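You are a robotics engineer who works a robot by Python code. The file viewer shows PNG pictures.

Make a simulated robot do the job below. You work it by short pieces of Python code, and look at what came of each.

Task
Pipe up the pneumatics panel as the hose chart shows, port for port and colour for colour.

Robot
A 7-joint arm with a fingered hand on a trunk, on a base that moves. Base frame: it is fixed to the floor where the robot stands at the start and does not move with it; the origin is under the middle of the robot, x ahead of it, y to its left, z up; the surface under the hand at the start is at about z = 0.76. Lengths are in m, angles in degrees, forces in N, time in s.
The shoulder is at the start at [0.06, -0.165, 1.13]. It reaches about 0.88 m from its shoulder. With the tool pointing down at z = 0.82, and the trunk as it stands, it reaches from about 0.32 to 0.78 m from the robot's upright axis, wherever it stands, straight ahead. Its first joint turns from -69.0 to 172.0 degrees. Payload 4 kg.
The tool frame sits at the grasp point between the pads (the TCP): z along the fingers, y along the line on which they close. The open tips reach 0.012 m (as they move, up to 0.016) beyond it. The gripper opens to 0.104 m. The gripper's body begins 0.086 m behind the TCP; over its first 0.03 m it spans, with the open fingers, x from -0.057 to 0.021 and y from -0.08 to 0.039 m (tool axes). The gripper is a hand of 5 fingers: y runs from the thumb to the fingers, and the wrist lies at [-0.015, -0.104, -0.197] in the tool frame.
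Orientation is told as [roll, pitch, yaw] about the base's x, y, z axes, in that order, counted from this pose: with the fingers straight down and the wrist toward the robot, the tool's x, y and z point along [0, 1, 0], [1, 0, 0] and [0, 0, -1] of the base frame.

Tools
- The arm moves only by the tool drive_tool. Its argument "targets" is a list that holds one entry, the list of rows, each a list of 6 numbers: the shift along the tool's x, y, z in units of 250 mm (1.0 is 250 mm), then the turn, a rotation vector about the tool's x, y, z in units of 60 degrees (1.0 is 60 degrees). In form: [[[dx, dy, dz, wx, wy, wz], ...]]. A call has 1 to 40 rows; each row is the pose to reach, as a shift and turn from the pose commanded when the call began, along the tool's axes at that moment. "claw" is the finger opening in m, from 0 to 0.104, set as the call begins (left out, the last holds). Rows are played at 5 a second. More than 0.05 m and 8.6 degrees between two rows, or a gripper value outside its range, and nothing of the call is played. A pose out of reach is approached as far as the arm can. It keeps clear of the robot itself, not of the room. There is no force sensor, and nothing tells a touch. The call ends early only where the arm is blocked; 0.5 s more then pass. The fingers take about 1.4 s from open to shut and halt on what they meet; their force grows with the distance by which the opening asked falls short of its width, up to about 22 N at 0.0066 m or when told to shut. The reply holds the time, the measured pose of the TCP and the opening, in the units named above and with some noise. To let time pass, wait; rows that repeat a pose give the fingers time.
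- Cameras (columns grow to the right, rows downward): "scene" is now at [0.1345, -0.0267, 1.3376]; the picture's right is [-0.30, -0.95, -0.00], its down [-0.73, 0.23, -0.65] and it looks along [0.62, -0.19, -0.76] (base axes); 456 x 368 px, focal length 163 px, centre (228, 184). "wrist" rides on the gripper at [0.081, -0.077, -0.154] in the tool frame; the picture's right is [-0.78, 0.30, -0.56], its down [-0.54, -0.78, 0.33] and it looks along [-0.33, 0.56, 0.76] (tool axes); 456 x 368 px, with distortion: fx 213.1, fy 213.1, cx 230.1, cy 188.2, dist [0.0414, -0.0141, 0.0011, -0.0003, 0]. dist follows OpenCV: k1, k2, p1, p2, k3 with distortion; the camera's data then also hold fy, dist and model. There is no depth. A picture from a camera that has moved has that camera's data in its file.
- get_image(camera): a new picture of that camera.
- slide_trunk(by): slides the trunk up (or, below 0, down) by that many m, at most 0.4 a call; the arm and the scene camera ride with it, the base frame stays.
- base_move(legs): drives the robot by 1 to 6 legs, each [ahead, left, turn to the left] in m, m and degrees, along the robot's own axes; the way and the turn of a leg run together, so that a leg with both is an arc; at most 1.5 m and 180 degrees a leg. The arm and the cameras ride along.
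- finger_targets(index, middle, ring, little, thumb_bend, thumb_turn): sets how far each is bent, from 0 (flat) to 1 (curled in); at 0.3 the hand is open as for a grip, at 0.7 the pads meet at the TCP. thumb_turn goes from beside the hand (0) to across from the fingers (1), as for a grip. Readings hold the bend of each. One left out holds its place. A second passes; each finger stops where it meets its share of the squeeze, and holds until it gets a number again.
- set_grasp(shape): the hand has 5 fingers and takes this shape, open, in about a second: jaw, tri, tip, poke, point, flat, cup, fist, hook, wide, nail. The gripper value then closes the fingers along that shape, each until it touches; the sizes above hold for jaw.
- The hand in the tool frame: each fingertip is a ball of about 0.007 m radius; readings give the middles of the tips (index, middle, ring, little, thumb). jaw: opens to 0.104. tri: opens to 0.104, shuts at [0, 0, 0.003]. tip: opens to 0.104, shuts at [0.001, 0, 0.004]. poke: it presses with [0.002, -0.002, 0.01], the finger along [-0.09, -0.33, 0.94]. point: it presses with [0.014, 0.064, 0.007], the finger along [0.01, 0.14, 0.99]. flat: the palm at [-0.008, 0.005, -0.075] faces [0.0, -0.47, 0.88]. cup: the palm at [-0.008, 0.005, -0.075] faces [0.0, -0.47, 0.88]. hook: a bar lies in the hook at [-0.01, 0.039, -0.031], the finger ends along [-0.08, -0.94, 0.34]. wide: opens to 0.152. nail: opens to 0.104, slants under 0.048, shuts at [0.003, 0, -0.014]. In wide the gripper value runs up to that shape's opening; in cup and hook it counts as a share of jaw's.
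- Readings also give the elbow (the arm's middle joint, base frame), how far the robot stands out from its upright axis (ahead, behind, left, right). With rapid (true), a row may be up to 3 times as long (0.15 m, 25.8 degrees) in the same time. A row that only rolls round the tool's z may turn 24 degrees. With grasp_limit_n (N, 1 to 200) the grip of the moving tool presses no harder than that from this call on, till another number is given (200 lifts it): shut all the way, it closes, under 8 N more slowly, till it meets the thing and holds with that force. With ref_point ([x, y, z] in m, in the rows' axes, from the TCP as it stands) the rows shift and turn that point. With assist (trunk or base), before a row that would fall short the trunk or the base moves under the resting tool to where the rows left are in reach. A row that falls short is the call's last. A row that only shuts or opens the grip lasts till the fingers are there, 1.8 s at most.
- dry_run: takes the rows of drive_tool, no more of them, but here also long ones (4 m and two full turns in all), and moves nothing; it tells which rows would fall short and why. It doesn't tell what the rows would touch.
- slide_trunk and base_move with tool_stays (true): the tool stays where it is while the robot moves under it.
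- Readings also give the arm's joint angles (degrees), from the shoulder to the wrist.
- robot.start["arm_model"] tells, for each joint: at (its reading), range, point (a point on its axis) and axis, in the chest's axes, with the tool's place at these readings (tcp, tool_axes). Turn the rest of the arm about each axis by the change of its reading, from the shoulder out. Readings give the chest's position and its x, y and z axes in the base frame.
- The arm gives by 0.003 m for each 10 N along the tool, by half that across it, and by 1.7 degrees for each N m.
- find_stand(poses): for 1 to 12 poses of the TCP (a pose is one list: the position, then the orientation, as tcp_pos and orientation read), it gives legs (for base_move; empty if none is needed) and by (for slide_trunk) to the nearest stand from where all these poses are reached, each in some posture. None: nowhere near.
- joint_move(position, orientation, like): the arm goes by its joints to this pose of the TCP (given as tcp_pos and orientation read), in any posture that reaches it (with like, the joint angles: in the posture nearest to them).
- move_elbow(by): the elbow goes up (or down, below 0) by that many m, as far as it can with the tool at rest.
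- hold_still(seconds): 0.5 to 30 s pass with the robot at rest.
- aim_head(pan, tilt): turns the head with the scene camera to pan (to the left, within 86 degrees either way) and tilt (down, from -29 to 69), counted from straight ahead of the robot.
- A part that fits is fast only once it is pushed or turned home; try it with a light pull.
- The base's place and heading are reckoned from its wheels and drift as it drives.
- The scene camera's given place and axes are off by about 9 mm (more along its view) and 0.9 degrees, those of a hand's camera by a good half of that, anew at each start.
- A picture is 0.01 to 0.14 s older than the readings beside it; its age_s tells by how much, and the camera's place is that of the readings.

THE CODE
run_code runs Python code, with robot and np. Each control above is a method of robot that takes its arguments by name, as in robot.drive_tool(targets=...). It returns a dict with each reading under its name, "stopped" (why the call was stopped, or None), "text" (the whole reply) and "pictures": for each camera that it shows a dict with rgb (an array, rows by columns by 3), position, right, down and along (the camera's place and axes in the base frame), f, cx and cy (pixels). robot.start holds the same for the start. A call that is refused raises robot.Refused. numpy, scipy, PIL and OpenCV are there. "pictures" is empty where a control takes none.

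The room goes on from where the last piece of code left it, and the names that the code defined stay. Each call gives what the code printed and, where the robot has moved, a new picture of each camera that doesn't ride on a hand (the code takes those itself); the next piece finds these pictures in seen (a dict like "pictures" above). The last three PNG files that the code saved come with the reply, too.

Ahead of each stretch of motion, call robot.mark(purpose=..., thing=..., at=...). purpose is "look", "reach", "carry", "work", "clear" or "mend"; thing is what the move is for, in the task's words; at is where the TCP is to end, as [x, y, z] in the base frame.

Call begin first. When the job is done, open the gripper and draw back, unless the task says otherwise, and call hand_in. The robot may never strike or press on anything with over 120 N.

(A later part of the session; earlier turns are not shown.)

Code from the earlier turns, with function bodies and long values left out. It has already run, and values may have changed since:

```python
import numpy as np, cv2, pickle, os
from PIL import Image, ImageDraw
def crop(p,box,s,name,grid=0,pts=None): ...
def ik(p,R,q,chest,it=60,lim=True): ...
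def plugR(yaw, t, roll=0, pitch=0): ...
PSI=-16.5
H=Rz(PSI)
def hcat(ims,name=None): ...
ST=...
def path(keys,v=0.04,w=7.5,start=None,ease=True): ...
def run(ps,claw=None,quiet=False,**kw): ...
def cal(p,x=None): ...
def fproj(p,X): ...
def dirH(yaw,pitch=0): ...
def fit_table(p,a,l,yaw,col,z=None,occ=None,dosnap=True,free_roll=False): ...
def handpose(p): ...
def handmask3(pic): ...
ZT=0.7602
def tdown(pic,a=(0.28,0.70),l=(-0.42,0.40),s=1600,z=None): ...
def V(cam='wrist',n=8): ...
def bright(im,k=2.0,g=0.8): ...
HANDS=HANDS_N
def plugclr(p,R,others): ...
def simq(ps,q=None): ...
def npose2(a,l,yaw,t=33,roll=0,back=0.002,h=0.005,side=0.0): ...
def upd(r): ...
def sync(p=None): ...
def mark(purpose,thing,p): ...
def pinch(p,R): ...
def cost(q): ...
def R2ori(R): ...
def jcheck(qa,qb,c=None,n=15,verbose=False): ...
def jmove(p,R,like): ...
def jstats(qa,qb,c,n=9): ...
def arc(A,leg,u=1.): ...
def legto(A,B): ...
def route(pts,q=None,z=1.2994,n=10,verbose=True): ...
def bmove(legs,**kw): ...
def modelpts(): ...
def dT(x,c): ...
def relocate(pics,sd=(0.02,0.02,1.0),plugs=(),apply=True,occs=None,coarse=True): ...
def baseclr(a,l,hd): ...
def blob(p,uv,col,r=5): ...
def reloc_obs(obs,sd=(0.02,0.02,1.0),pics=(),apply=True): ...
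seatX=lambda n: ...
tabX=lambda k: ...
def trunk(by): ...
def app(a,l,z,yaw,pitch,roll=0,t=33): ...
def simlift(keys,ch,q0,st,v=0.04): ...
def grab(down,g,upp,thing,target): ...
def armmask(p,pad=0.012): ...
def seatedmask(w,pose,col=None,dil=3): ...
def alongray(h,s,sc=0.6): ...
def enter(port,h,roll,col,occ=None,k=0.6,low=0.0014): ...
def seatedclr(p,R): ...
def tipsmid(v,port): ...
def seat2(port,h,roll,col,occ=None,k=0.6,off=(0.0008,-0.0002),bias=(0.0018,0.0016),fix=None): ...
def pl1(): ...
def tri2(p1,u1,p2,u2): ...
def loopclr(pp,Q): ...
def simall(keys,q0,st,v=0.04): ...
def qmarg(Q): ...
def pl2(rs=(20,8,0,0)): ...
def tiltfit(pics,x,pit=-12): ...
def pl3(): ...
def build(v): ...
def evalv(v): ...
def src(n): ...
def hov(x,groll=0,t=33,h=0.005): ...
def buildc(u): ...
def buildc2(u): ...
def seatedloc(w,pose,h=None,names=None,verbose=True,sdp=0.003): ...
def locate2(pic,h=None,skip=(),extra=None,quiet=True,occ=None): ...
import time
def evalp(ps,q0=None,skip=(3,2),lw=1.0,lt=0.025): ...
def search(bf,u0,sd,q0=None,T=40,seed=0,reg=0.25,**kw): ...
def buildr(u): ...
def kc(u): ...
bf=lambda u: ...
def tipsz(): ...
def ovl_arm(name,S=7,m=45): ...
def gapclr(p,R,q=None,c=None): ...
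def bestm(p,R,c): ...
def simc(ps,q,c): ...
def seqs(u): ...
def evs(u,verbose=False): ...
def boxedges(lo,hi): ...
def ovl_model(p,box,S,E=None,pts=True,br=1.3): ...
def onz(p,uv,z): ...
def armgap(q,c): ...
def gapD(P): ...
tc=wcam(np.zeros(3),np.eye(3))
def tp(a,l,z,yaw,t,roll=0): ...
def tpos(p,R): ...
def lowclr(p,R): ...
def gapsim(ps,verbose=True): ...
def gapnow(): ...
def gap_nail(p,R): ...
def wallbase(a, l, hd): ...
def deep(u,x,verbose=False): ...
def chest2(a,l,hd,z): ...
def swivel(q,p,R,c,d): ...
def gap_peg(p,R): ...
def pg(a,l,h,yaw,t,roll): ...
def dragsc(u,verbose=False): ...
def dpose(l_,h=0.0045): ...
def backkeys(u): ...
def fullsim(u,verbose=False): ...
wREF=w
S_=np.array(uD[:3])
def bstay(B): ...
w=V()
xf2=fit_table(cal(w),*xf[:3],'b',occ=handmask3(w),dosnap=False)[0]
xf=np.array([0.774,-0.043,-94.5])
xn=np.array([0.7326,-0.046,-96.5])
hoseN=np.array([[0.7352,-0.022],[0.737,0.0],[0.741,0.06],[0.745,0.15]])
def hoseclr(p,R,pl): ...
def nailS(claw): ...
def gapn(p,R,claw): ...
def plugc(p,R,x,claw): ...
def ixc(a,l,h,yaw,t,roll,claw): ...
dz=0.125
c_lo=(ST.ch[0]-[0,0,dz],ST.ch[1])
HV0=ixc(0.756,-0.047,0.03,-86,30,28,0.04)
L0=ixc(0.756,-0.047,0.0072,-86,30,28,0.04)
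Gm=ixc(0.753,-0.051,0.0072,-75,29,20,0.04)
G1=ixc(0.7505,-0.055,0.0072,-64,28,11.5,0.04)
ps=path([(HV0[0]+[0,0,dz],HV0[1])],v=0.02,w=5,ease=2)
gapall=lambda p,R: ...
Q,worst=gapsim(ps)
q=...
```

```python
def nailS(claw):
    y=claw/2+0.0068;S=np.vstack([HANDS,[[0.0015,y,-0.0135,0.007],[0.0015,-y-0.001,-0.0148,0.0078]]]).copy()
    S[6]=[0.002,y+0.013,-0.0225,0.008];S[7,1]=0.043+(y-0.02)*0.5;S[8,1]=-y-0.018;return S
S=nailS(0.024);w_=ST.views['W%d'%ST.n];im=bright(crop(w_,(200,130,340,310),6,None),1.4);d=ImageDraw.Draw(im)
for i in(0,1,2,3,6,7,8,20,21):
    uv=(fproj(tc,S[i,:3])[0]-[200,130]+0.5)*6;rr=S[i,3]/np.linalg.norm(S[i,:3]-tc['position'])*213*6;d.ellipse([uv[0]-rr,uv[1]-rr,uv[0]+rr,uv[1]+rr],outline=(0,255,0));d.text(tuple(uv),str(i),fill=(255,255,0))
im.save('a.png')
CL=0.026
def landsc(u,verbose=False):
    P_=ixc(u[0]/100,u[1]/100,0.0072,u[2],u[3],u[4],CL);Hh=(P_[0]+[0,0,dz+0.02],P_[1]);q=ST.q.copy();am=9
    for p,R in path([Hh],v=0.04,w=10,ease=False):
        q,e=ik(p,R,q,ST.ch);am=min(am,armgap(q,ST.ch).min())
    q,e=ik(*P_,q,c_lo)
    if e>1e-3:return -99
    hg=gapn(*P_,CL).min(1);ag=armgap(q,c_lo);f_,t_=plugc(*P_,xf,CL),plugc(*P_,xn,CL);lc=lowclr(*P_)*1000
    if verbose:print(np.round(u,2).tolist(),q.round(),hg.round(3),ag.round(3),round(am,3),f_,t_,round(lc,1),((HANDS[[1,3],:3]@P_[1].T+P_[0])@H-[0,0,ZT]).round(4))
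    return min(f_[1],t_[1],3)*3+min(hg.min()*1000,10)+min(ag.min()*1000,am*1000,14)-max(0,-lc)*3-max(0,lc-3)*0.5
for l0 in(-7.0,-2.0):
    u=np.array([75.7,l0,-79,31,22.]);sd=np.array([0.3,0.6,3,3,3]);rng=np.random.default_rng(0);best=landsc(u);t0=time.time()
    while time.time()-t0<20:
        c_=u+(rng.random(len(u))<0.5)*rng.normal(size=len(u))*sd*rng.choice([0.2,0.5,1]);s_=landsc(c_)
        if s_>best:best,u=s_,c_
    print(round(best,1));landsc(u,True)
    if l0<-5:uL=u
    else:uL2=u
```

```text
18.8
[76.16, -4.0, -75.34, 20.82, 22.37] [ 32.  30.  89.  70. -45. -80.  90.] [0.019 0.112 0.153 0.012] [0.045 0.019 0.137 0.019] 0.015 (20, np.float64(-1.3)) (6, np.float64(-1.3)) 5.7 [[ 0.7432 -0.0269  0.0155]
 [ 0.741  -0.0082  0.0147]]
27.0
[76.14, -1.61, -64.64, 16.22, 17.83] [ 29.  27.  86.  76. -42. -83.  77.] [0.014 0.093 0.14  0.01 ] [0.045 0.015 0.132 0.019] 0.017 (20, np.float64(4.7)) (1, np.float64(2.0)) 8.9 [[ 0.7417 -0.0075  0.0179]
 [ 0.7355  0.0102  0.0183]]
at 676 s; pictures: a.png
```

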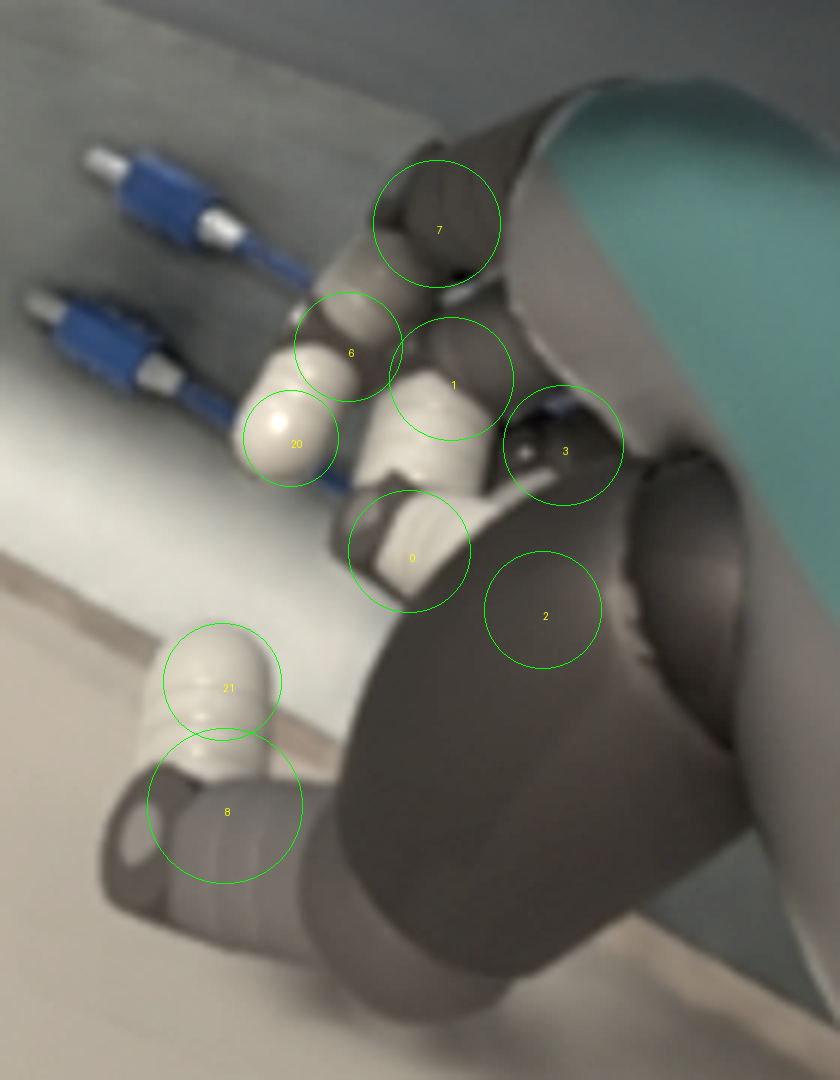

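```python
IXO=np.array([0.0065,0.067,-0.001])
def pegS():
    S=np.vstack([nailS(0.024),[[-0.015,-0.104,-0.197,0.044]]]);S[16,3]=0.038;S[17,3]=0.01;S[18,3]=0.019
    S[20]=[*IXO,0.007];S[6]=[0.0065,0.066,-0.021,0.008];S[7]=[0.007,0.057,-0.046,0.009];return S
def gap_peg(p,R):S=pegS();return gapD((S[:,:3]@R.T+p)@H)-S[:,3]
def plugS(p,R,x,S):
    P_=S[:,:3]@R.T+p;c=H@[x[0],x[1],ST.zp];d=dirH(x[2]);u_=(P_-c)@d;m=[]
    for u0,u1,rr in((-0.012,0.012,0.007),(0.013,0.026,0.0027),(-0.022,-0.013,0.0035),(-0.08,-0.024,0.0021)):m.append(np.linalg.norm(P_-c-np.clip(u_,u0,u1)[:,None]*d,axis=1)-rr-S[:,3])
    m=np.min(m,0);return int(m.argmin()),round(m.min()*1000,1)
def sweep(u,verbose=False):
    A_=pg(0.7535,-0.04,0.0085,*u[:3]);B_=pg(u[6]/100,-0.038,0.0085,*u[3:6]);Hh=(A_[0]+[0,0,dz+0.018],A_[1]);q=ST.q.copy();rec=[]
    for p,R in path([Hh],v=0.03,w=8,ease=False):q,e=ik(p,R,q,ST.ch);rec.append((gap_peg(p,R).min(1),armgap(q,ST.ch),q))
    for p,R in [A_]+path([B_],v=0.01,w=5,start=A_,ease=False):
        q,e=ik(p,R,q,c_lo);rec.append((gap_peg(p,R).min(1),armgap(q,c_lo),q))
        if e>1e-3:return -99
    hg=min(r_[0].min() for r_ in rec);ag=min(r_[1].min() for r_ in rec);f_,t_=plugS(*A_,xf,pegS()),plugS(*A_,xn,pegS())
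    if verbose:
        for r_ in rec:print(r_[0].round(3),r_[1].round(3),r_[2].round())
        print(np.round(u,2).tolist(),f_,t_,lowclr(*A_),lowclr(*B_))
    return min(hg*1000,9)*2+min(ag*1000,15)*1.5+min(f_[1],t_[1],2)*2-max(0,u[6]-71.8)*6-max(0,0.014-min(lowclr(*A_),lowclr(*B_)))*1000-0.02*np.abs(u[:3]-u[3:6]).sum()
u=np.array([-78,42,30,-78,42,24,72.2]);sd=np.array([3,4,3,3,4,3,0.3]);rng=np.random.default_rng(0);best=sweep(u);t0=time.time()
while time.time()-t0<40:
    c_=u+(rng.random(len(u))<0.4)*rng.normal(size=len(u))*sd*rng.choice([0.2,0.5,1]);s_=sweep(c_)
    if s_>best:best,u=s_,c_
print(best);sweep(u,True);uW=u
```

```text
35.23033883173481
[0.028 0.018 0.166 0.019] [0.048 0.018 0.254 0.014] [ 33.  10.  90.  97. -36. -69.  95.]
[0.026 0.034 0.197 0.018] [0.041 0.012 0.269 0.01 ] [ 34.  17.  90.  93. -34. -77.  90.]
[0.026 0.069 0.228 0.018] [0.037 0.012 0.272 0.011] [ 35.  25.  89.  87. -33. -83.  85.]
[0.026 0.065 0.138 0.018] [0.034 0.01  0.15  0.014] [ 34.  24.  91.  86. -32. -81.  86.]
[0.023 0.06  0.134 0.022] [0.04  0.012 0.147 0.015] [ 33.  22.  90.  87. -35. -78.  89.]
[0.02  0.057 0.13  0.025] [0.045 0.015 0.145 0.016] [ 33.  21.  89.  87. -38. -75.  93.]
[0.014 0.056 0.124 0.018] [0.051 0.02  0.14  0.018] [ 32.  19.  88.  87. -42. -73.  97.]
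[0.009 0.056 0.119 0.01 ] [0.056 0.025 0.133 0.017] [ 32.  18.  87.  87. -46. -70. 101.]
[-70.81, 31.02, 34.46, -77.91, 38.8, 23.23, 72.11] (20, np.float64(6.9)) (6, np.float64(4.2)) 0.03234144971263675 0.020803077084129207
at 676 s; pictures: none, as the robot has not moved
```

```python
sync(ST.views['W%d'%ST.n]);gapall=gap_peg
A_=pg(0.7545,-0.04,0.0085,-72,32,34);Hh=(A_[0]+[0,0,dz+0.02],A_[1])
ps=path([Hh],v=0.015,w=4,ease=2);Q,worst=gapsim(ps,False)
if worst>0.008:
    mark('reach','twin blue plug, to ease it aside',A_[0])
    r=robot.finger_targets(index=0.22);upd(r)
    run(ps,quiet=True);gapnow()
    c0=ST.ch;r=robot.slide_trunk(by=-dz);upd(r);ST.cp=ST.cp+(ST.ch[0]-c0[0]);print(r['stopped'],r['time'],r['bend'],r['fingertips'][0],r['fingertips'][4]);gapnow()
    w=V();ft=np.array(ST.r['fingertips']);t_,R_=handpose(w);print([(H.T@(t_+R_@f)).round(4) for f in ft[[0,4]]])
    hcat([bright(crop(w,(0,0,456,368),2.0,None),1.2),bright(tdown(w,a=(0.66,0.86),l=(-0.13,0.07),s=3600,z=0.766),1.5)],'a.png')
```

```text
marg 27 dq 4 worst 0.0064 every row is in reach
at 676 s; pictures: scene
```

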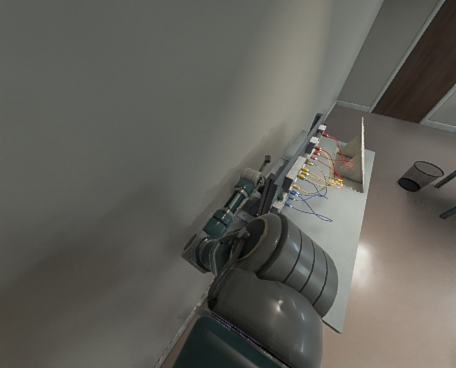

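```python
out=[]
for y in(-70,-73,-76,-79):
  for t_ in(32,38,44,50):
    for ro in(26,30,34):
        A_=pg(0.7545,-0.04,0.0085,y,t_,ro);Hh=(A_[0]+[0,0,dz+0.02],A_[1]);pp=path([Hh],v=0.02,w=5,ease=False);Q,mg,dq=simq(pp)
        hg=np.min([gap_peg(*p).min(1) for p in pp],0);ag=np.min([armgap(q,ST.ch) for q in Q],0);q,e=ik(*A_,Q[-1],c_lo);ag=np.minimum(ag,armgap(q,c_lo))
        out.append((round(min(hg.min(),ag.min()),4),y,t_,ro,hg.round(3),ag.round(3),plugS(*A_,xf,pegS()),plugS(*A_,xn,pegS()),round(lowclr(*A_),3)))
for o in sorted(out,key=lambda x:-x[0])[:6]:print(o)
```

```text
(np.float64(0.0098), -70, 50, 30, array([0.029, 0.023, 0.151, 0.011]), array([0.053, 0.022, 0.123, 0.01 ]), (20, np.float64(5.9)), (6, np.float64(3.8)), np.float64(0.016))
(np.float64(0.0096), -70, 32, 34, array([0.027, 0.018, 0.153, 0.017]), array([0.035, 0.01 , 0.149, 0.01 ]), (20, np.float64(5.9)), (6, np.float64(4.5)), np.float64(0.031))
(np.float64(0.0091), -70, 50, 34, array([0.028, 0.018, 0.148, 0.016]), array([0.044, 0.013, 0.128, 0.009]), (20, np.float64(5.9)), (6, np.float64(3.0)), np.float64(0.019))
(np.float64(0.0089), -70, 32, 30, array([0.028, 0.021, 0.157, 0.013]), array([0.048, 0.019, 0.148, 0.009]), (20, np.float64(5.9)), (6, np.float64(5.5)), np.float64(0.03))
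(np.float64(0.0089), -70, 44, 30, array([0.028, 0.022, 0.153, 0.012]), array([0.05 , 0.02 , 0.134, 0.009]), (20, np.float64(5.9)), (6, np.float64(4.2)), np.float64(0.021))
(np.float64(0.0088), -70, 44, 34, array([0.027, 0.018, 0.15 , 0.016]), array([0.04 , 0.01 , 0.139, 0.009]), (20, np.float64(5.9)), (6, np.float64(3.3)), np.float64(0.023))
at 676 s; pictures: none, as the robot has not moved
```

```python
AW=(-68,45,30.5);A_=pg(0.7538,-0.04,0.0085,*AW);Hh=(A_[0]+[0,0,dz+0.02],A_[1])
ps=path([Hh],v=0.015,w=4,ease=2);Q,worst=gapsim(ps)
if worst>0.009:
    mark('reach','twin blue plug, to ease it aside',A_[0])
    r=robot.finger_targets(index=0.22);upd(r)
    run(ps,quiet=True);gapnow()
    c0=ST.ch;r=robot.slide_trunk(by=-dz);upd(r);ST.cp=ST.cp+(ST.ch[0]-c0[0]);print(r['stopped'],r['time'],r['bend'],r['fingertips'][0],r['fingertips'][4]);gapnow()
    w=V();ft=np.array(ST.r['fingertips']);t_,R_=handpose(w);print([(H.T@(t_+R_@f)).round(4) for f in ft[[0,4]]])
    hcat([bright(crop(w,(0,0,456,368),2.0,None),1.2),bright(tdown(w,a=(0.66,0.86),l=(-0.13,0.07),s=3600,z=0.766),1.5)],'a.png')
```

```text
[0.802 0.034 0.902] [ 32.   4.  90.  99. -40. -61. 102.] [0.027 0.022 0.14  0.014] [0.055 0.027 0.238 0.018] 0.121
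[0.804 0.024 0.91 ] [ 32.   6.  89.  98. -38. -62. 100.] [0.028 0.02  0.153 0.017] [0.053 0.023 0.244 0.017] 0.13
[0.805 0.013 0.918] [ 32.   8.  89.  97. -37. -64.  98.] [0.029 0.019 0.166 0.017] [0.051 0.02  0.25  0.016] 0.138
[0.807 0.003 0.927] [ 32.  11.  89.  96. -36. -66.  96.] [0.03  0.021 0.18  0.016] [0.049 0.018 0.256 0.015] 0.146
[ 0.809 -0.007  0.935] [ 33.  13.  89.  95. -35. -67.  94.] [0.03  0.025 0.193 0.016] [0.047 0.016 0.263 0.014] 0.155
[ 0.81  -0.016  0.941] [ 33.  15.  89.  94. -34. -69.  93.] [0.03  0.03  0.204 0.015] [0.045 0.015 0.266 0.014] 0.161
[ 0.81  -0.02   0.945] [ 33.  16.  89.  93. -33. -69.  92.] [0.03  0.033 0.209 0.015] [0.044 0.014 0.267 0.014] 0.165
[ 0.811 -0.021  0.945] [ 33.  16.  89.  93. -33. -69.  92.] [0.03  0.034 0.211 0.015] [0.044 0.014 0.267 0.014] 0.165
[ 0.811 -0.021  0.945] [ 33.  16.  89.  93. -33. -69.  92.] [0.03  0.034 0.211 0.015] [0.044 0.014 0.267 0.014] 0.165
marg 27 dq 2 worst 0.0138 every row is in reach
now [ 0.8121 -0.0218  0.9462] hand [0.032 0.036 0.212 0.013] [13 22 11  8] arm [0.044 0.014 0.268 0.012] q [ 33.  16.  89.  93. -34. -69.  92.] low 0.1664 tips [0.173  0.2049]
None 681.5 [0.46, 0.93, 0.95, 0.96, 0.43, 1.0] [0.0063, 0.0408, 0.0002] [0.0021, -0.0208, -0.0149]
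now [ 0.8122 -0.0214  0.8227] hand [0.032 0.036 0.127 0.013] [13 22 12  8] arm [0.042 0.011 0.15  0.016] q [ 33.  17.  88.  94. -33. -70.  92.] low 0.0427 tips [0.0434 0.0813]
[array([ 0.7753, -0.0311,  0.8026]), array([ 0.8158, -0.0002,  0.8406])]
at 681 s; pictures: scene, a.png
```

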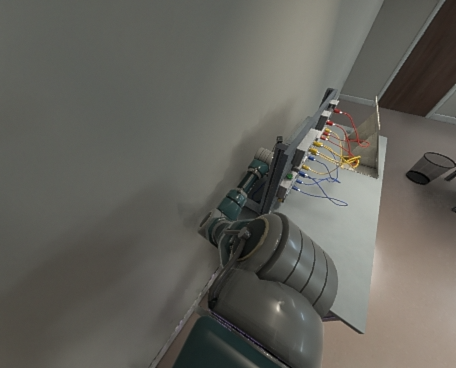

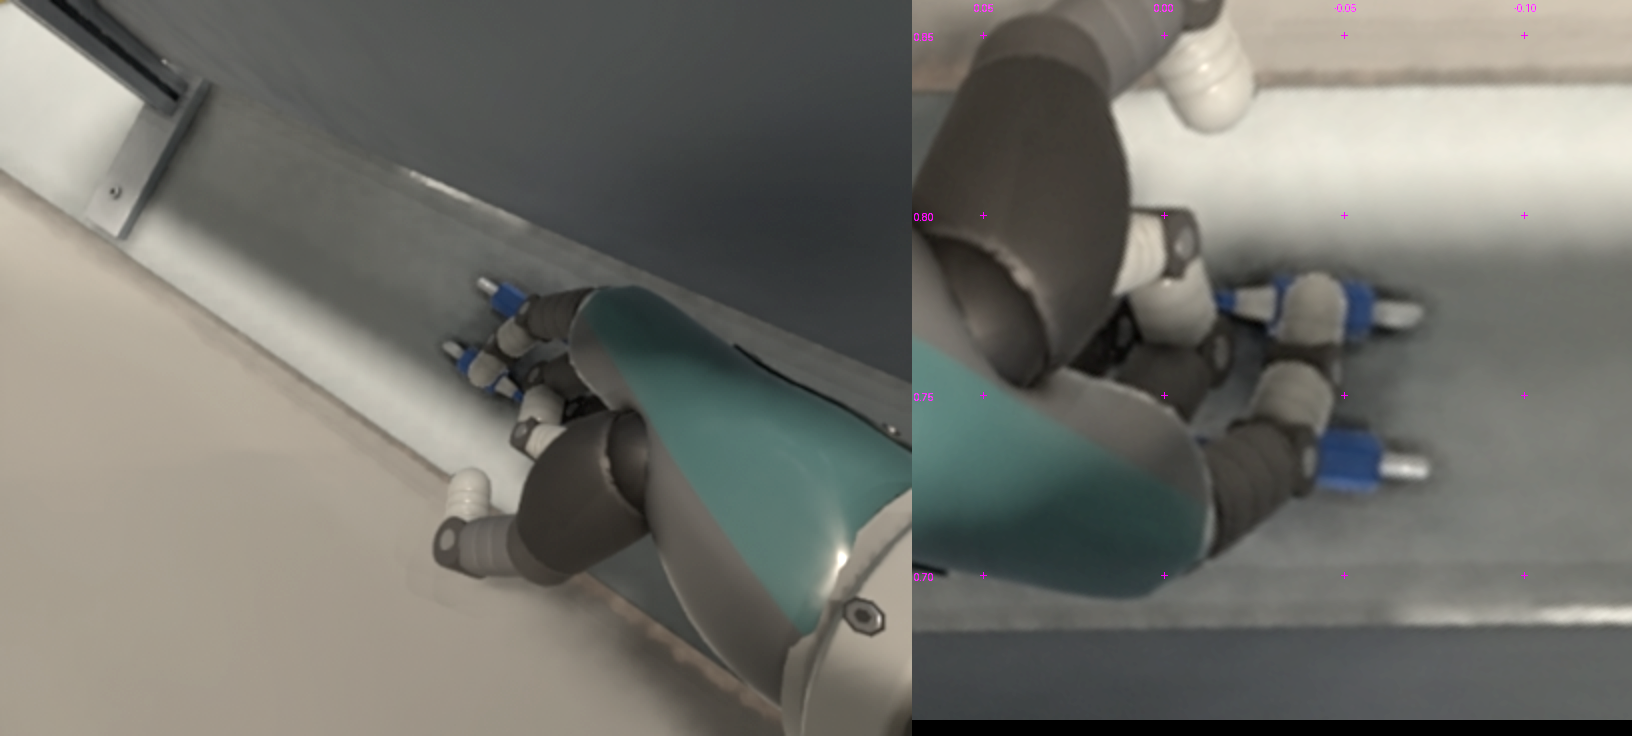

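```python
last=np.array(ST.r['fingertips'])
for k in range(4):
    r=robot.hold_still(seconds=1.6 if k==0 else 0.8);upd(r);ft=np.array(r['fingertips']);print(r['time'],r['bend'],ft[0])
    if r['bend'][0]<0.245 or np.abs(ft-last).max()<0.0008:break
    last=ft
w=V();t_,R_=handpose(w);print([(H.T@(t_+R_@f)).round(4) for f in ft[[0,4]]]);gapnow()
hcat([bright(crop(w,(0,0,456,368),2.0,None),1.2),bright(tdown(w,a=(0.66,0.86),l=(-0.13,0.07),s=3600,z=0.766),1.5)],'b.png')
```

```text
683.1 [0.46, 0.93, 0.95, 0.96, 0.43, 1.0] [0.0063 0.0408 0.0002]
[array([ 0.7753, -0.0311,  0.8029]), array([ 0.8158, -0.0002,  0.8409])]
now [ 0.8117 -0.0225  0.8212] hand [0.032 0.036 0.127 0.014] [13 22 12  8] arm [0.042 0.012 0.149 0.016] q [ 33.  16.  88.  93. -33. -70.  92.] low 0.0414 tips [0.042  0.0799]
at 683 s; pictures: scene, b.png
```

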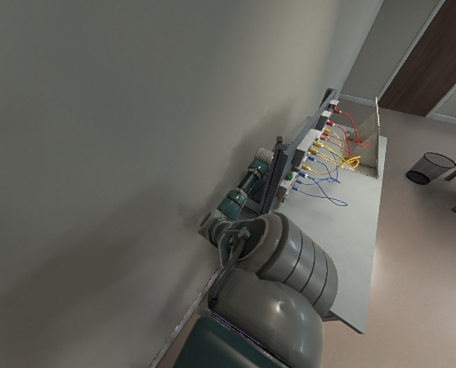

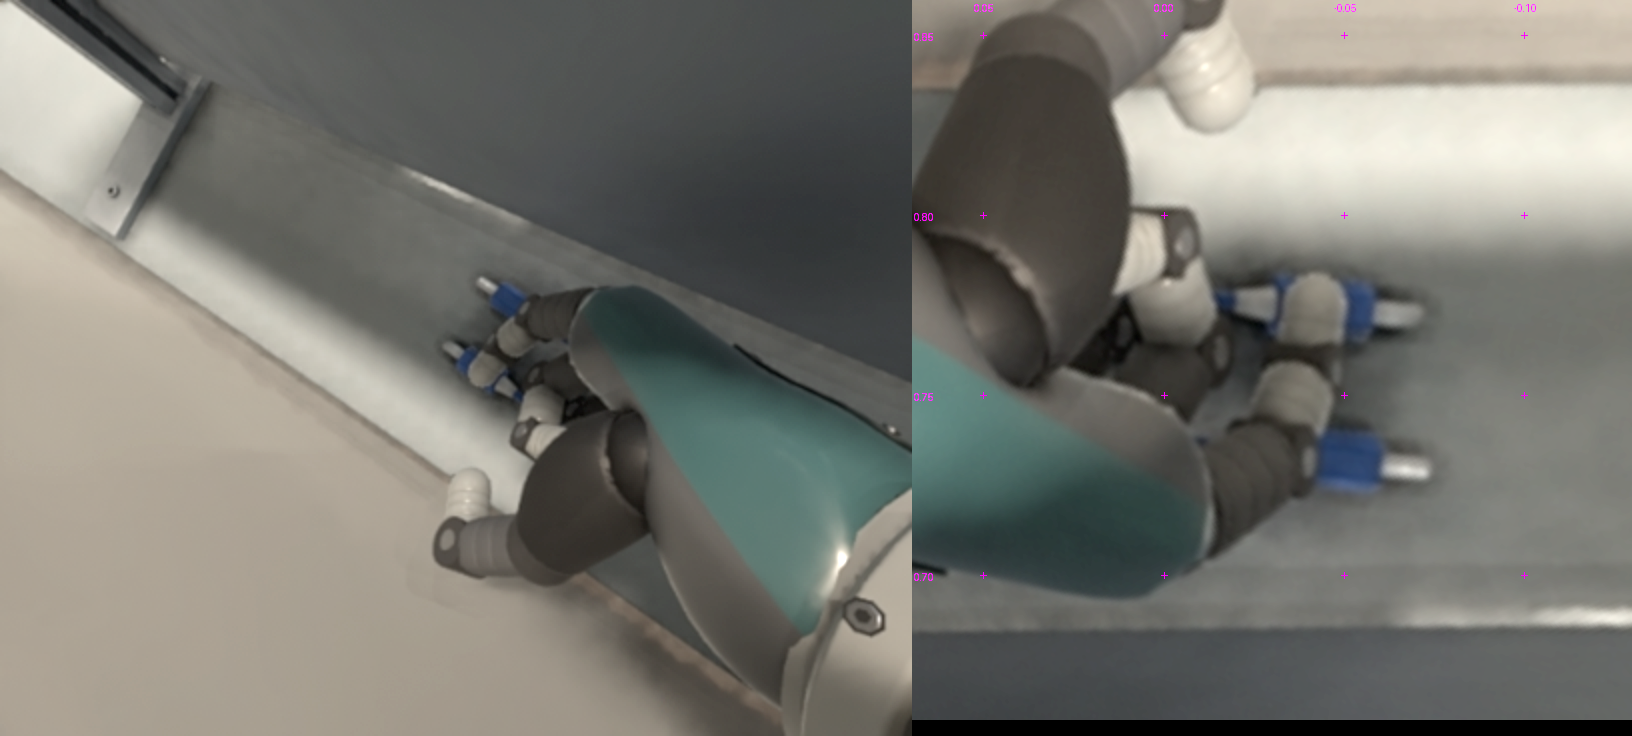

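```python
r=robot.finger_targets(index=0.22);upd(r);print(r['time'],r['bend'],r['fingertips'][0]);last=np.array(r['fingertips'])
for k in range(4):
    if r['bend'][0]<0.235:break
    r=robot.hold_still(seconds=0.8);upd(r);ft=np.array(r['fingertips']);print(r['time'],r['bend'],ft[0])
    if np.abs(ft-last).max()<0.0008:break
    last=ft
ft=np.array(r['fingertips']);w=V();t_,R_=handpose(w);print([(H.T@(t_+R_@f)).round(4) for f in ft[[0,4]]]);gapnow()
hcat([bright(crop(w,(0,0,456,368),2.0,None),1.2),bright(tdown(w,a=(0.66,0.86),l=(-0.13,0.07),s=3600,z=0.766),1.5)],'a.png')
```

```text
684.1 [0.44, 0.93, 0.95, 0.96, 0.43, 1.0] [0.005, 0.0429, 0.0001]
684.9 [0.44, 0.93, 0.95, 0.96, 0.44, 1.0] [0.005  0.0429 0.0001]
[array([ 0.7736, -0.0307,  0.8011]), array([ 0.8158, -0.0002,  0.8409])]
now [ 0.8117 -0.0225  0.8211] hand [0.032 0.036 0.127 0.014] [13 22 12  8] arm [0.042 0.012 0.149 0.016] q [ 33.  16.  88.  93. -33. -70.  92.] low 0.0413 tips [0.0401 0.0798]
at 685 s; pictures: scene, a.png
```

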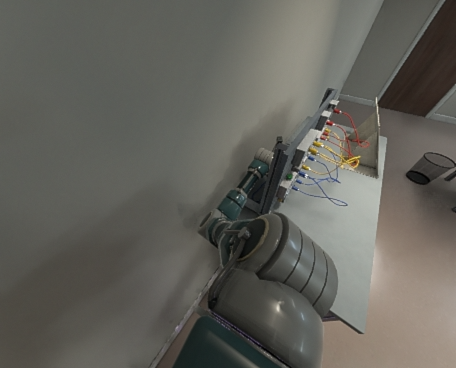

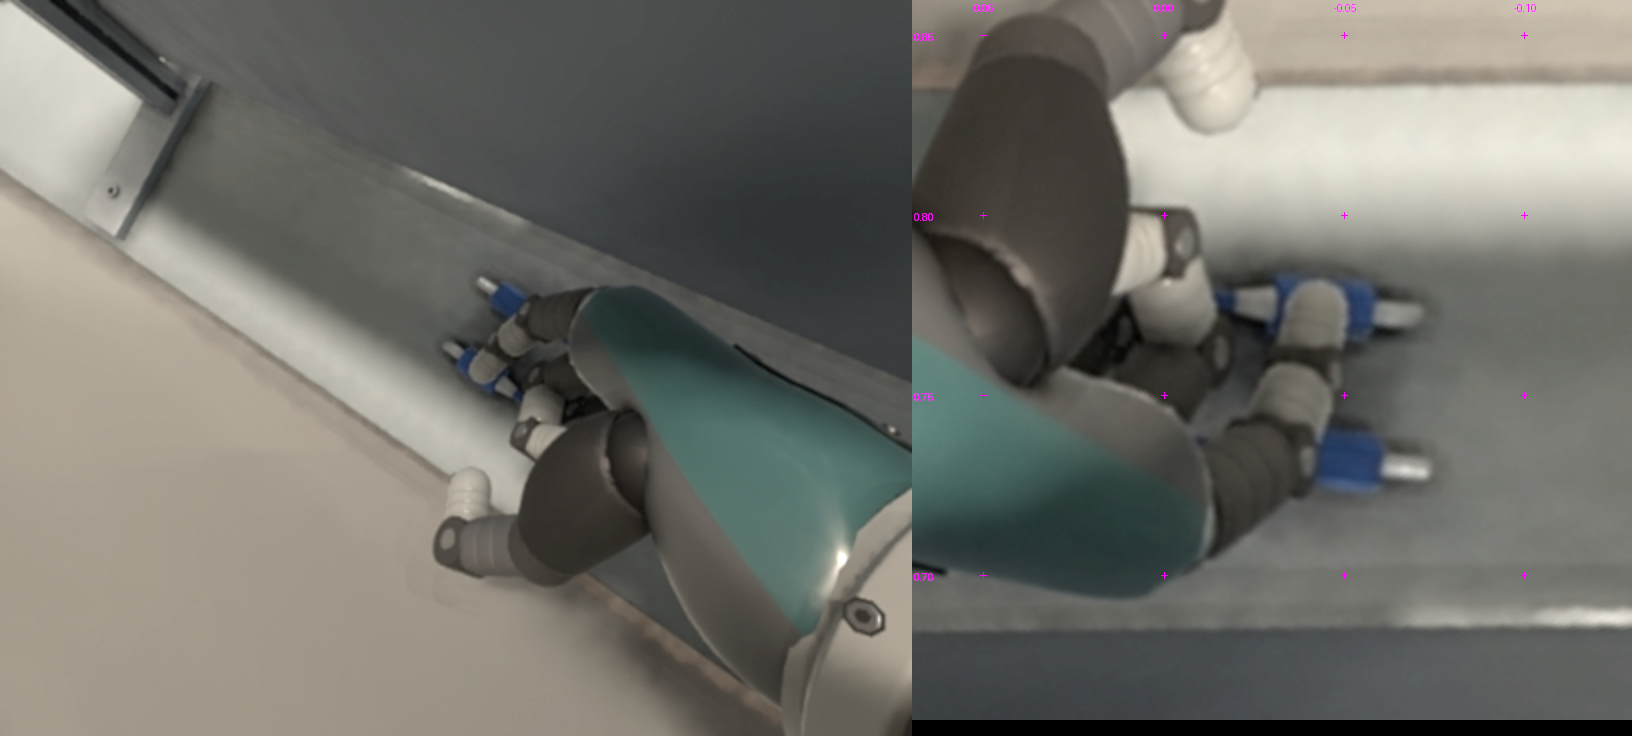

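```python
r=run([(ST.cp,ST.cR)],grasp_limit_n=200,quiet=True)
r=robot.finger_targets(index=0.22);upd(r);print(r['time'],r['bend'],r['fingertips'][0],r['shape']);last=np.array(r['fingertips'])
for k in range(3):
    if r['bend'][0]<0.235:break
    r=robot.hold_still(seconds=0.6);upd(r);ft=np.array(r['fingertips']);print(r['time'],r['bend'],ft[0])
    if np.abs(ft-last).max()<0.0008:break
    last=ft
ft=np.array(r['fingertips']);w=V();t_,R_=handpose(w);print([(H.T@(t_+R_@f)).round(4) for f in ft[[0,4]]]);gapnow()
hcat([bright(crop(w,(0,0,456,368),2.0,None),1.2),bright(tdown(w,a=(0.66,0.86),l=(-0.13,0.07),s=3600,z=0.766),1.5)],'a.png')
```

```text
686.9 [0.25, 0.93, 0.95, 0.96, 0.49, 1.0] [0.0066, 0.0654, -0.0003] fingers
687.5 [0.22, 0.93, 0.95, 0.96, 0.5, 1.0] [ 0.0075  0.0693 -0.0027]
[array([ 0.7507, -0.0396,  0.7907]), array([ 0.8158, -0.0002,  0.8408])]
now [ 0.8117 -0.0225  0.8211] hand [0.032 0.036 0.127 0.014] [13 22 12  8] arm [0.042 0.012 0.149 0.016] q [ 33.  16.  88.  93. -33. -70.  92.] low 0.0413 tips [0.0299 0.0798]
at 687 s; pictures: scene, a.png
```

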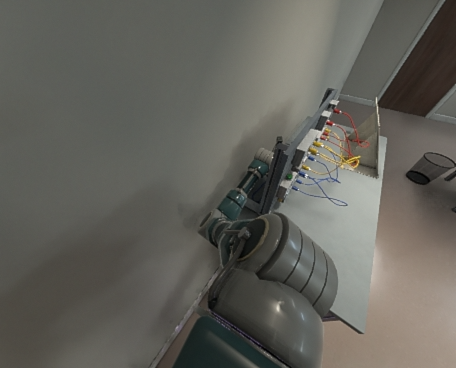

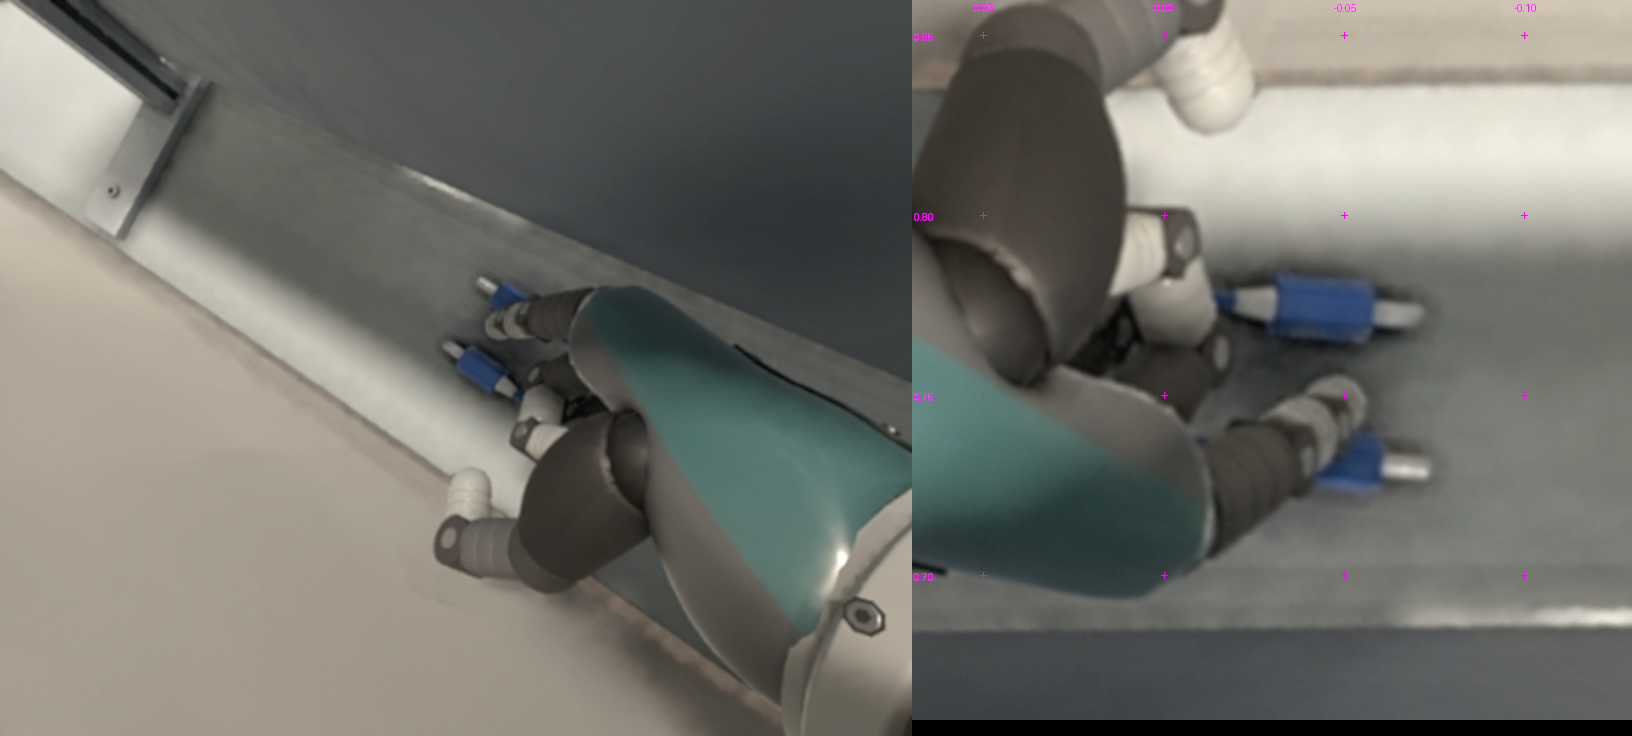

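```python
import time
for n in ['pg','ixp','ixc','gapsim','gapnow','gap_peg','gap_nail','gapD','gapn','armgap','npose2','app','sync','mark','run','path','check']:
    try:
        print('#####',n); src(n)
    except Exception as e: print(n,'ERR',e)
```

```text
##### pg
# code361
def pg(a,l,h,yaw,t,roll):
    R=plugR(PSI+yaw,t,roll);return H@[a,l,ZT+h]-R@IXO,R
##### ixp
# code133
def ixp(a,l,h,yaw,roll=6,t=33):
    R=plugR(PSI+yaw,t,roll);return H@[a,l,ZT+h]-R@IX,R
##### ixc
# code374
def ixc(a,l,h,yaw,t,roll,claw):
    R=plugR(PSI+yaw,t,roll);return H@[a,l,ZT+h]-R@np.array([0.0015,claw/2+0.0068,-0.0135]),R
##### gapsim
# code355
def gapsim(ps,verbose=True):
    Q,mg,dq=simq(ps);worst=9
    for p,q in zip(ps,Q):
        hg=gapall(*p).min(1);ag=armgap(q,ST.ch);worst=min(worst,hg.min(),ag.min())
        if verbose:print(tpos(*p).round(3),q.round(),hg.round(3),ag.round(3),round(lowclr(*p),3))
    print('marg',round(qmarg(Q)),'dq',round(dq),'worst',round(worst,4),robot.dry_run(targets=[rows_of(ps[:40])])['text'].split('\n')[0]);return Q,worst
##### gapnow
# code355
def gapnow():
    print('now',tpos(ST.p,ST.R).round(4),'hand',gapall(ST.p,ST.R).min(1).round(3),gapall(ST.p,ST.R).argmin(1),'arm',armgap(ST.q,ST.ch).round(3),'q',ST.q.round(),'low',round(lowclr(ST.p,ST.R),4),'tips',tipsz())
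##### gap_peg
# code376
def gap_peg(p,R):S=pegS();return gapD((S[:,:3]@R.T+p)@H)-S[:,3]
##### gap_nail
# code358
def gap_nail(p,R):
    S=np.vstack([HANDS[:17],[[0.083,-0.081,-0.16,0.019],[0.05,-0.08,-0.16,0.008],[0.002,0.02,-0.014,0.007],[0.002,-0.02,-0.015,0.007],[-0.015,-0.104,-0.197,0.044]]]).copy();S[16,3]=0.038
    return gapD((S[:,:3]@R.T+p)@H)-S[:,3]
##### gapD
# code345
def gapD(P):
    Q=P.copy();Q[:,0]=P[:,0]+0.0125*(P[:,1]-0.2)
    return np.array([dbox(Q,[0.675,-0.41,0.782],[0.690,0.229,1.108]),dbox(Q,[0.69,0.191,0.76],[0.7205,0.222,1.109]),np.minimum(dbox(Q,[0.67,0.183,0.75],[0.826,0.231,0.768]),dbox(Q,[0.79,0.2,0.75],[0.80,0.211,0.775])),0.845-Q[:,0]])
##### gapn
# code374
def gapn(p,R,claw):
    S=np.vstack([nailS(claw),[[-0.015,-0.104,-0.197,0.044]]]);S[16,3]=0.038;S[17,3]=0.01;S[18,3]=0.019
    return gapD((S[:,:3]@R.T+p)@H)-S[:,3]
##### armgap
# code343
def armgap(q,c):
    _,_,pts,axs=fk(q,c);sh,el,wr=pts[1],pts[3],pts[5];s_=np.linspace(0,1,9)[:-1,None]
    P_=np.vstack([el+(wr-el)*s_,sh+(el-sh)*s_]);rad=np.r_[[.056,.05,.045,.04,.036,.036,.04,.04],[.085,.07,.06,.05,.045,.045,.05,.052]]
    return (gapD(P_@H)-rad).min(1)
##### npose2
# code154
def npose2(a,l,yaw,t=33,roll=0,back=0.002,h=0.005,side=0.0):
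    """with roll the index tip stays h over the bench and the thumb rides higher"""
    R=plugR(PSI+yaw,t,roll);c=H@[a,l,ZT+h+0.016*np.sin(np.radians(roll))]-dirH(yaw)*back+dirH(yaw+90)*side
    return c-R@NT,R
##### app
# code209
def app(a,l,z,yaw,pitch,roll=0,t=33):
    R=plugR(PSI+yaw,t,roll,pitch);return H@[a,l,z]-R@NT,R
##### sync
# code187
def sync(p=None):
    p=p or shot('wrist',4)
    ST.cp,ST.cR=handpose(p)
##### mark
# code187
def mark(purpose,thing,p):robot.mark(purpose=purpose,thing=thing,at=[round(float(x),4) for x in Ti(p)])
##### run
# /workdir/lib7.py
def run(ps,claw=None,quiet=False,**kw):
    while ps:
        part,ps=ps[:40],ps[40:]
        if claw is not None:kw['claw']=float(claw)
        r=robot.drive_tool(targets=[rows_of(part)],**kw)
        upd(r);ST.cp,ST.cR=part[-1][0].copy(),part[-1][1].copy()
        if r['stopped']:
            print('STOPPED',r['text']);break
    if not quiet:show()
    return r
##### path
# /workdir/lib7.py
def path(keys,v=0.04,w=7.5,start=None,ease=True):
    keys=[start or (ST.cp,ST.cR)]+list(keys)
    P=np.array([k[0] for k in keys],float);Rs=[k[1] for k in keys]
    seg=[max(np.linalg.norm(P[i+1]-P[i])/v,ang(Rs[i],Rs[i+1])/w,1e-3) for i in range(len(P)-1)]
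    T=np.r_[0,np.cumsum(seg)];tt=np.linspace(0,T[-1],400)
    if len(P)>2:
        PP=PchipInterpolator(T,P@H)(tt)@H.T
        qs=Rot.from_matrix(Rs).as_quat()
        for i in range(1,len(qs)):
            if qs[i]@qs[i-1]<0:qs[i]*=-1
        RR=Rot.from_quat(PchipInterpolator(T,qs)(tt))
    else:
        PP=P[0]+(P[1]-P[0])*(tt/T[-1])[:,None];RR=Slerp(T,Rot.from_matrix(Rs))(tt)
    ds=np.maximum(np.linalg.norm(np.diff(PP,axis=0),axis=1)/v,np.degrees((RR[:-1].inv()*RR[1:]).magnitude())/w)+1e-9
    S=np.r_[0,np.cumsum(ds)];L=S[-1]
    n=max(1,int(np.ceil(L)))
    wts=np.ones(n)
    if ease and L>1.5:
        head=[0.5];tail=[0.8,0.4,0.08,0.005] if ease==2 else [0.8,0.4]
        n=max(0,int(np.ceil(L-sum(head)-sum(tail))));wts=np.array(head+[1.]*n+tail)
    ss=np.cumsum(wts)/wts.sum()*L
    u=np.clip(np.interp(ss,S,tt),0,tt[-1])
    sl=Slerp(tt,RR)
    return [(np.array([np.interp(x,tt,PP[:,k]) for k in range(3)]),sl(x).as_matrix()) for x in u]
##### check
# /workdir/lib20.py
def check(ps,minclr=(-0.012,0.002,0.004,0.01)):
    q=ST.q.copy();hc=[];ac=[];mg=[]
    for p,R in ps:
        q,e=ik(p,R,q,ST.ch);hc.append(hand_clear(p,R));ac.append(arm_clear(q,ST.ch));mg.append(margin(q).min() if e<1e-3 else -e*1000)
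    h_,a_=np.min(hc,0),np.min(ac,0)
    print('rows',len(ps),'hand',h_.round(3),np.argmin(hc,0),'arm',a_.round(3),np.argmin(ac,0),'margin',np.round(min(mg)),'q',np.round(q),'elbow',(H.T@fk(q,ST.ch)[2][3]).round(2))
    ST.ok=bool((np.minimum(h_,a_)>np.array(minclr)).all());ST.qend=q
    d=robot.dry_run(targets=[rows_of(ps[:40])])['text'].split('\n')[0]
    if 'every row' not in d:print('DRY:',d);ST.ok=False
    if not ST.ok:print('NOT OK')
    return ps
at 687 s; pictures: none, as the robot has not moved
```

```python
for n in ['shot','tdown','V','ovl_model','tipsz','plugclr','plugc','plugS','pegS','nailS','hoverfit','freefit','fit_table','handpose','tpos','lowclr','simq','plugR','upd','show','Ti']:
    try:
        print('#####',n); src(n)
    except Exception as e: print(n,'ERR',e)
```

```text
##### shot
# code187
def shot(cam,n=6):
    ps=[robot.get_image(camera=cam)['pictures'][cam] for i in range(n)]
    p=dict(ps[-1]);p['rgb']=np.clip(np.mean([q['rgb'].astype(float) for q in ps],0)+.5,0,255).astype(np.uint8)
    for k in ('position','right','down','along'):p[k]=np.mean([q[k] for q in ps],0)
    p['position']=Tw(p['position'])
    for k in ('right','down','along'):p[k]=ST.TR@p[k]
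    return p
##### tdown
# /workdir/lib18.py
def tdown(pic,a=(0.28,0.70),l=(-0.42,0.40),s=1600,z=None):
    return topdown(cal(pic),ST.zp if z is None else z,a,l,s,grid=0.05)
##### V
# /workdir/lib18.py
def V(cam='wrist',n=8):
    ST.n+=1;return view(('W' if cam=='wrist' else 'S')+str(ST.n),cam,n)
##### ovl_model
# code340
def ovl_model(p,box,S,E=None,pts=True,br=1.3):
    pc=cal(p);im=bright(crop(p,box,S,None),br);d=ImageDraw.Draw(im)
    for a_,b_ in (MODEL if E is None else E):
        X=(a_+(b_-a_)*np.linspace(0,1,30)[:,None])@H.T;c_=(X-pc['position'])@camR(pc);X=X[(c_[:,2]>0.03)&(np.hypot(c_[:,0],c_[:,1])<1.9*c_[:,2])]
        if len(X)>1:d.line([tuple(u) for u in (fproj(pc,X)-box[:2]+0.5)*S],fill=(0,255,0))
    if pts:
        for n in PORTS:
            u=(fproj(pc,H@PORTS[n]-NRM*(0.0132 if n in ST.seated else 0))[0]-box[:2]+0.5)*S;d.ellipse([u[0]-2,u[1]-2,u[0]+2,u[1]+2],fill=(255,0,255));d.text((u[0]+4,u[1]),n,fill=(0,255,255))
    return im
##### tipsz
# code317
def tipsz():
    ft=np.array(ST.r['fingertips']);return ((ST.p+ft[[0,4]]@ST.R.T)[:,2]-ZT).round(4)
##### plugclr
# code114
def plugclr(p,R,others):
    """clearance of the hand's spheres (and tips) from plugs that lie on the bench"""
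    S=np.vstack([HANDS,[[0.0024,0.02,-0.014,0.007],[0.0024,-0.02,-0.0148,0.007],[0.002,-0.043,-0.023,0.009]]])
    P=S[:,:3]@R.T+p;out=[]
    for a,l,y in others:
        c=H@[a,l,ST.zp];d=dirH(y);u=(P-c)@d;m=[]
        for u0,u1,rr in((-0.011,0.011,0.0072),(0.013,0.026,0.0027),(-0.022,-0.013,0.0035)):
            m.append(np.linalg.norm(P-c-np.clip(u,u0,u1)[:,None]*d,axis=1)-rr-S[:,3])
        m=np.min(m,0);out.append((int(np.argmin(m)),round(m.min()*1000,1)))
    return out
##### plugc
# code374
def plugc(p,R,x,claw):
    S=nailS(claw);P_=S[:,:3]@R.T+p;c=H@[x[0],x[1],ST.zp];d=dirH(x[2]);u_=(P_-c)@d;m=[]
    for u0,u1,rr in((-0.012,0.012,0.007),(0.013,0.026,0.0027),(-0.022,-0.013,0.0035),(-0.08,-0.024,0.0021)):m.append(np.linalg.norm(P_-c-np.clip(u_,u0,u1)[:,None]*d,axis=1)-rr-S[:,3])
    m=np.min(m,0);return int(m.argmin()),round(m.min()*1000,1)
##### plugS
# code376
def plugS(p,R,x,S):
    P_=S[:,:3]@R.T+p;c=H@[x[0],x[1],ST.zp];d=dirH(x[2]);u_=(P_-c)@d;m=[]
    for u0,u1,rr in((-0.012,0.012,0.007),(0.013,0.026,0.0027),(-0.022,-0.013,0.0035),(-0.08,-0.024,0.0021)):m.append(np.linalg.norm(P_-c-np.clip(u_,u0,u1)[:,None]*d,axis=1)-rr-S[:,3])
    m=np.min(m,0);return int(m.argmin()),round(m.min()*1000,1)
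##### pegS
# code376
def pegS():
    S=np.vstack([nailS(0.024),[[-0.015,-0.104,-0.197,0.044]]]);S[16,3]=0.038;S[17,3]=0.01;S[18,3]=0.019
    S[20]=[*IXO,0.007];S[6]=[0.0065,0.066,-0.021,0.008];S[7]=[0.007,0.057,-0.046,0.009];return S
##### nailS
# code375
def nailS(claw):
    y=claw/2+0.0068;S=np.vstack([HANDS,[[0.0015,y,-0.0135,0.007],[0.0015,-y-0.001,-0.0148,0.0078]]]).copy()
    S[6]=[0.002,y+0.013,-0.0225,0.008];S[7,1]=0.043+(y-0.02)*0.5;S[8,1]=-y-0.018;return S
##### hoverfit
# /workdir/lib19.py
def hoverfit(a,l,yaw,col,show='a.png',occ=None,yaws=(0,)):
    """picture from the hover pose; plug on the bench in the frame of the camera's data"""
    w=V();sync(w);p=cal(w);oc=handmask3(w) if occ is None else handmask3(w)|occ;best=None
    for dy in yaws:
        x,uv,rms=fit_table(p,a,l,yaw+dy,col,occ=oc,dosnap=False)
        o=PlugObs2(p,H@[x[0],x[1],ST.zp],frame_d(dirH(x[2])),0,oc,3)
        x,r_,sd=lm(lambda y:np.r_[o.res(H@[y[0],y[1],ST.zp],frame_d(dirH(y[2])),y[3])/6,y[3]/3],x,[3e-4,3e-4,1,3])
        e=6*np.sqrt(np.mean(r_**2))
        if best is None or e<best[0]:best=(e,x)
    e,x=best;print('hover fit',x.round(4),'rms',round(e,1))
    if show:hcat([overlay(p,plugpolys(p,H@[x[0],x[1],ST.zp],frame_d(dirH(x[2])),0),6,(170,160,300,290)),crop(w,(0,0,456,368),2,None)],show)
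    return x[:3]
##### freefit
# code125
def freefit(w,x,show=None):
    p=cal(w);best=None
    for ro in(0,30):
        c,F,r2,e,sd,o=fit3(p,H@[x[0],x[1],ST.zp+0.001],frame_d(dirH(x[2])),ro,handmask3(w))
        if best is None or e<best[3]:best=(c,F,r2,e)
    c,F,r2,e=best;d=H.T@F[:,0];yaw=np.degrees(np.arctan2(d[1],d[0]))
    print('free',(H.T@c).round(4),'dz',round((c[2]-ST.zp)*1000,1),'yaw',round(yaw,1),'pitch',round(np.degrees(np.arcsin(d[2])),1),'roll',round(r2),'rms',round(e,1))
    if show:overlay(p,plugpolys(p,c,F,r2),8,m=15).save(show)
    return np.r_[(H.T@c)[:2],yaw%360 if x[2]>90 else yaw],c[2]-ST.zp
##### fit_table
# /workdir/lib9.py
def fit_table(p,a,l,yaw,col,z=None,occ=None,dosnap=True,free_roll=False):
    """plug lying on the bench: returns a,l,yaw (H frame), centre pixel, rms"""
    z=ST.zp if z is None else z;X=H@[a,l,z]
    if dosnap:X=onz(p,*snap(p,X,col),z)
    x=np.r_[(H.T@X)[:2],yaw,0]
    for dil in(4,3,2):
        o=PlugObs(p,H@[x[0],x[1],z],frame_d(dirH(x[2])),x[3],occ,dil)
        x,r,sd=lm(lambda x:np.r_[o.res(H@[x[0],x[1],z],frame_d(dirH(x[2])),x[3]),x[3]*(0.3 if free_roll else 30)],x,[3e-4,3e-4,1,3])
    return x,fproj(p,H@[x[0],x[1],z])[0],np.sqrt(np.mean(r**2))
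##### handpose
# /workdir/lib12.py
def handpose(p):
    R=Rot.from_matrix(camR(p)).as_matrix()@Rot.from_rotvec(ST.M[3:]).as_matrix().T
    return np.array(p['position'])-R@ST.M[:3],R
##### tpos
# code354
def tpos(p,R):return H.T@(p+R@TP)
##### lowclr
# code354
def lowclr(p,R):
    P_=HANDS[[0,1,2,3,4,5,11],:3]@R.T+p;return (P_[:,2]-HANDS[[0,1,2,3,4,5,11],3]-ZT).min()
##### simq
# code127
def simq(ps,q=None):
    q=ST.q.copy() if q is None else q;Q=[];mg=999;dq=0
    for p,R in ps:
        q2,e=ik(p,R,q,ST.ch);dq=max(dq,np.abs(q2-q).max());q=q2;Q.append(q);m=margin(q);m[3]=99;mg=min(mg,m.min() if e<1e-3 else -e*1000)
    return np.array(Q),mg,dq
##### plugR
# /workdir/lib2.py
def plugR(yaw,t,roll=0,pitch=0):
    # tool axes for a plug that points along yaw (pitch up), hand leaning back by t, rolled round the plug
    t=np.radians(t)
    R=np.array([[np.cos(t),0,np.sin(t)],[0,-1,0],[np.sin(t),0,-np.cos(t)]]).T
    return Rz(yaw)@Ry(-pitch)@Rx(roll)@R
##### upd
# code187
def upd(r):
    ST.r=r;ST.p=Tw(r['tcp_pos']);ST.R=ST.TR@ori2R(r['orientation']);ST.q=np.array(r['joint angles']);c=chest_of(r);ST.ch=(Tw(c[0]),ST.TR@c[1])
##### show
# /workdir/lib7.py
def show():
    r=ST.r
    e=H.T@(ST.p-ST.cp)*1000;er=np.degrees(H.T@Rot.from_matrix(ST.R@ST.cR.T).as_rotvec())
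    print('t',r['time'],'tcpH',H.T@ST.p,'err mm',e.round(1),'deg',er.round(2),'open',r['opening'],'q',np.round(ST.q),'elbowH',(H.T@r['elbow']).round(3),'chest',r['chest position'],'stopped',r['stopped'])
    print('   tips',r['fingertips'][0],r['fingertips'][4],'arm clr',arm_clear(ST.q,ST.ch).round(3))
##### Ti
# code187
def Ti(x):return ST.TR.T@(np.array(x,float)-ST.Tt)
at 687 s; pictures: none, as the robot has not moved
```

```python
ST.col='b'
w=V();print(ST.r['text'])
crop(w,(0,0,456,368),2.5,'a.png')
tdown(w,(0.66,0.85),(-0.14,0.12),4000).save('b.png')
gapnow()
print(xf,xn,AW,IXO,ST.r['fingertips'])
print(H.T@(ST.cp-ST.p), H.T@(handpose(w)[0]-ST.p))
```

```text
time: 687.5
tcp_pos: [0.7899, -0.246, 0.8191]
orientation: [44.8, 30.5, -174.9]
opening: 0.0762
shape: fingers
bend: [0.22, 0.93, 0.95, 0.96, 0.5, 1.0]
fingertips: [[0.0075, 0.0693, -0.0027], [-0.0085, -0.0027, -0.0476], [-0.0252, -0.0076, -0.0563], [-0.0368, -0.0082, -0.0621], [0.0021, -0.0208, -0.0149]]
joint angles: [32.8, 16.5, 88.4, 93.4, -33.3, -69.9, 92.5]
elbow: [0.8875, 0.2066, 0.9062]
trunk travel left (down, up): [-0.67, 0.24]
robot x, y, heading: [0.696, 0.5223, -8.4]
stands out: [0.305, 0.24, 0.24, 0.772]
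chest position: [0.6969, 0.5166, 1.1749]
chest axes: [[0.9889, -0.1485, -0.0012], [0.1485, 0.9889, 0.0038], [0.0007, -0.0039, 1.0]]
head pan, tilt: [-61.9, 48.0]
now [ 0.8117 -0.0225  0.8211] hand [0.032 0.036 0.127 0.014] [13 22 12  8] arm [0.042 0.012 0.149 0.016] q [ 33.  16.  88.  93. -33. -70.  92.] low 0.0413 tips [0.0299 0.0798]
[  0.774  -0.043 -94.5  ] [  0.7326  -0.046  -96.5   ] (-68, 45, 30.5) [ 0.0065  0.067  -0.001 ] [[0.0075, 0.0693, -0.0027], [-0.0085, -0.0027, -0.0476], [-0.0252, -0.0076, -0.0563], [-0.0368, -0.0082, -0.0621], [0.0021, -0.0208, -0.0149]]
[-0.003   0.0025 -0.0006] [-0.0012  0.0026  0.0008]
at 687 s; pictures: a.png, b.png
```

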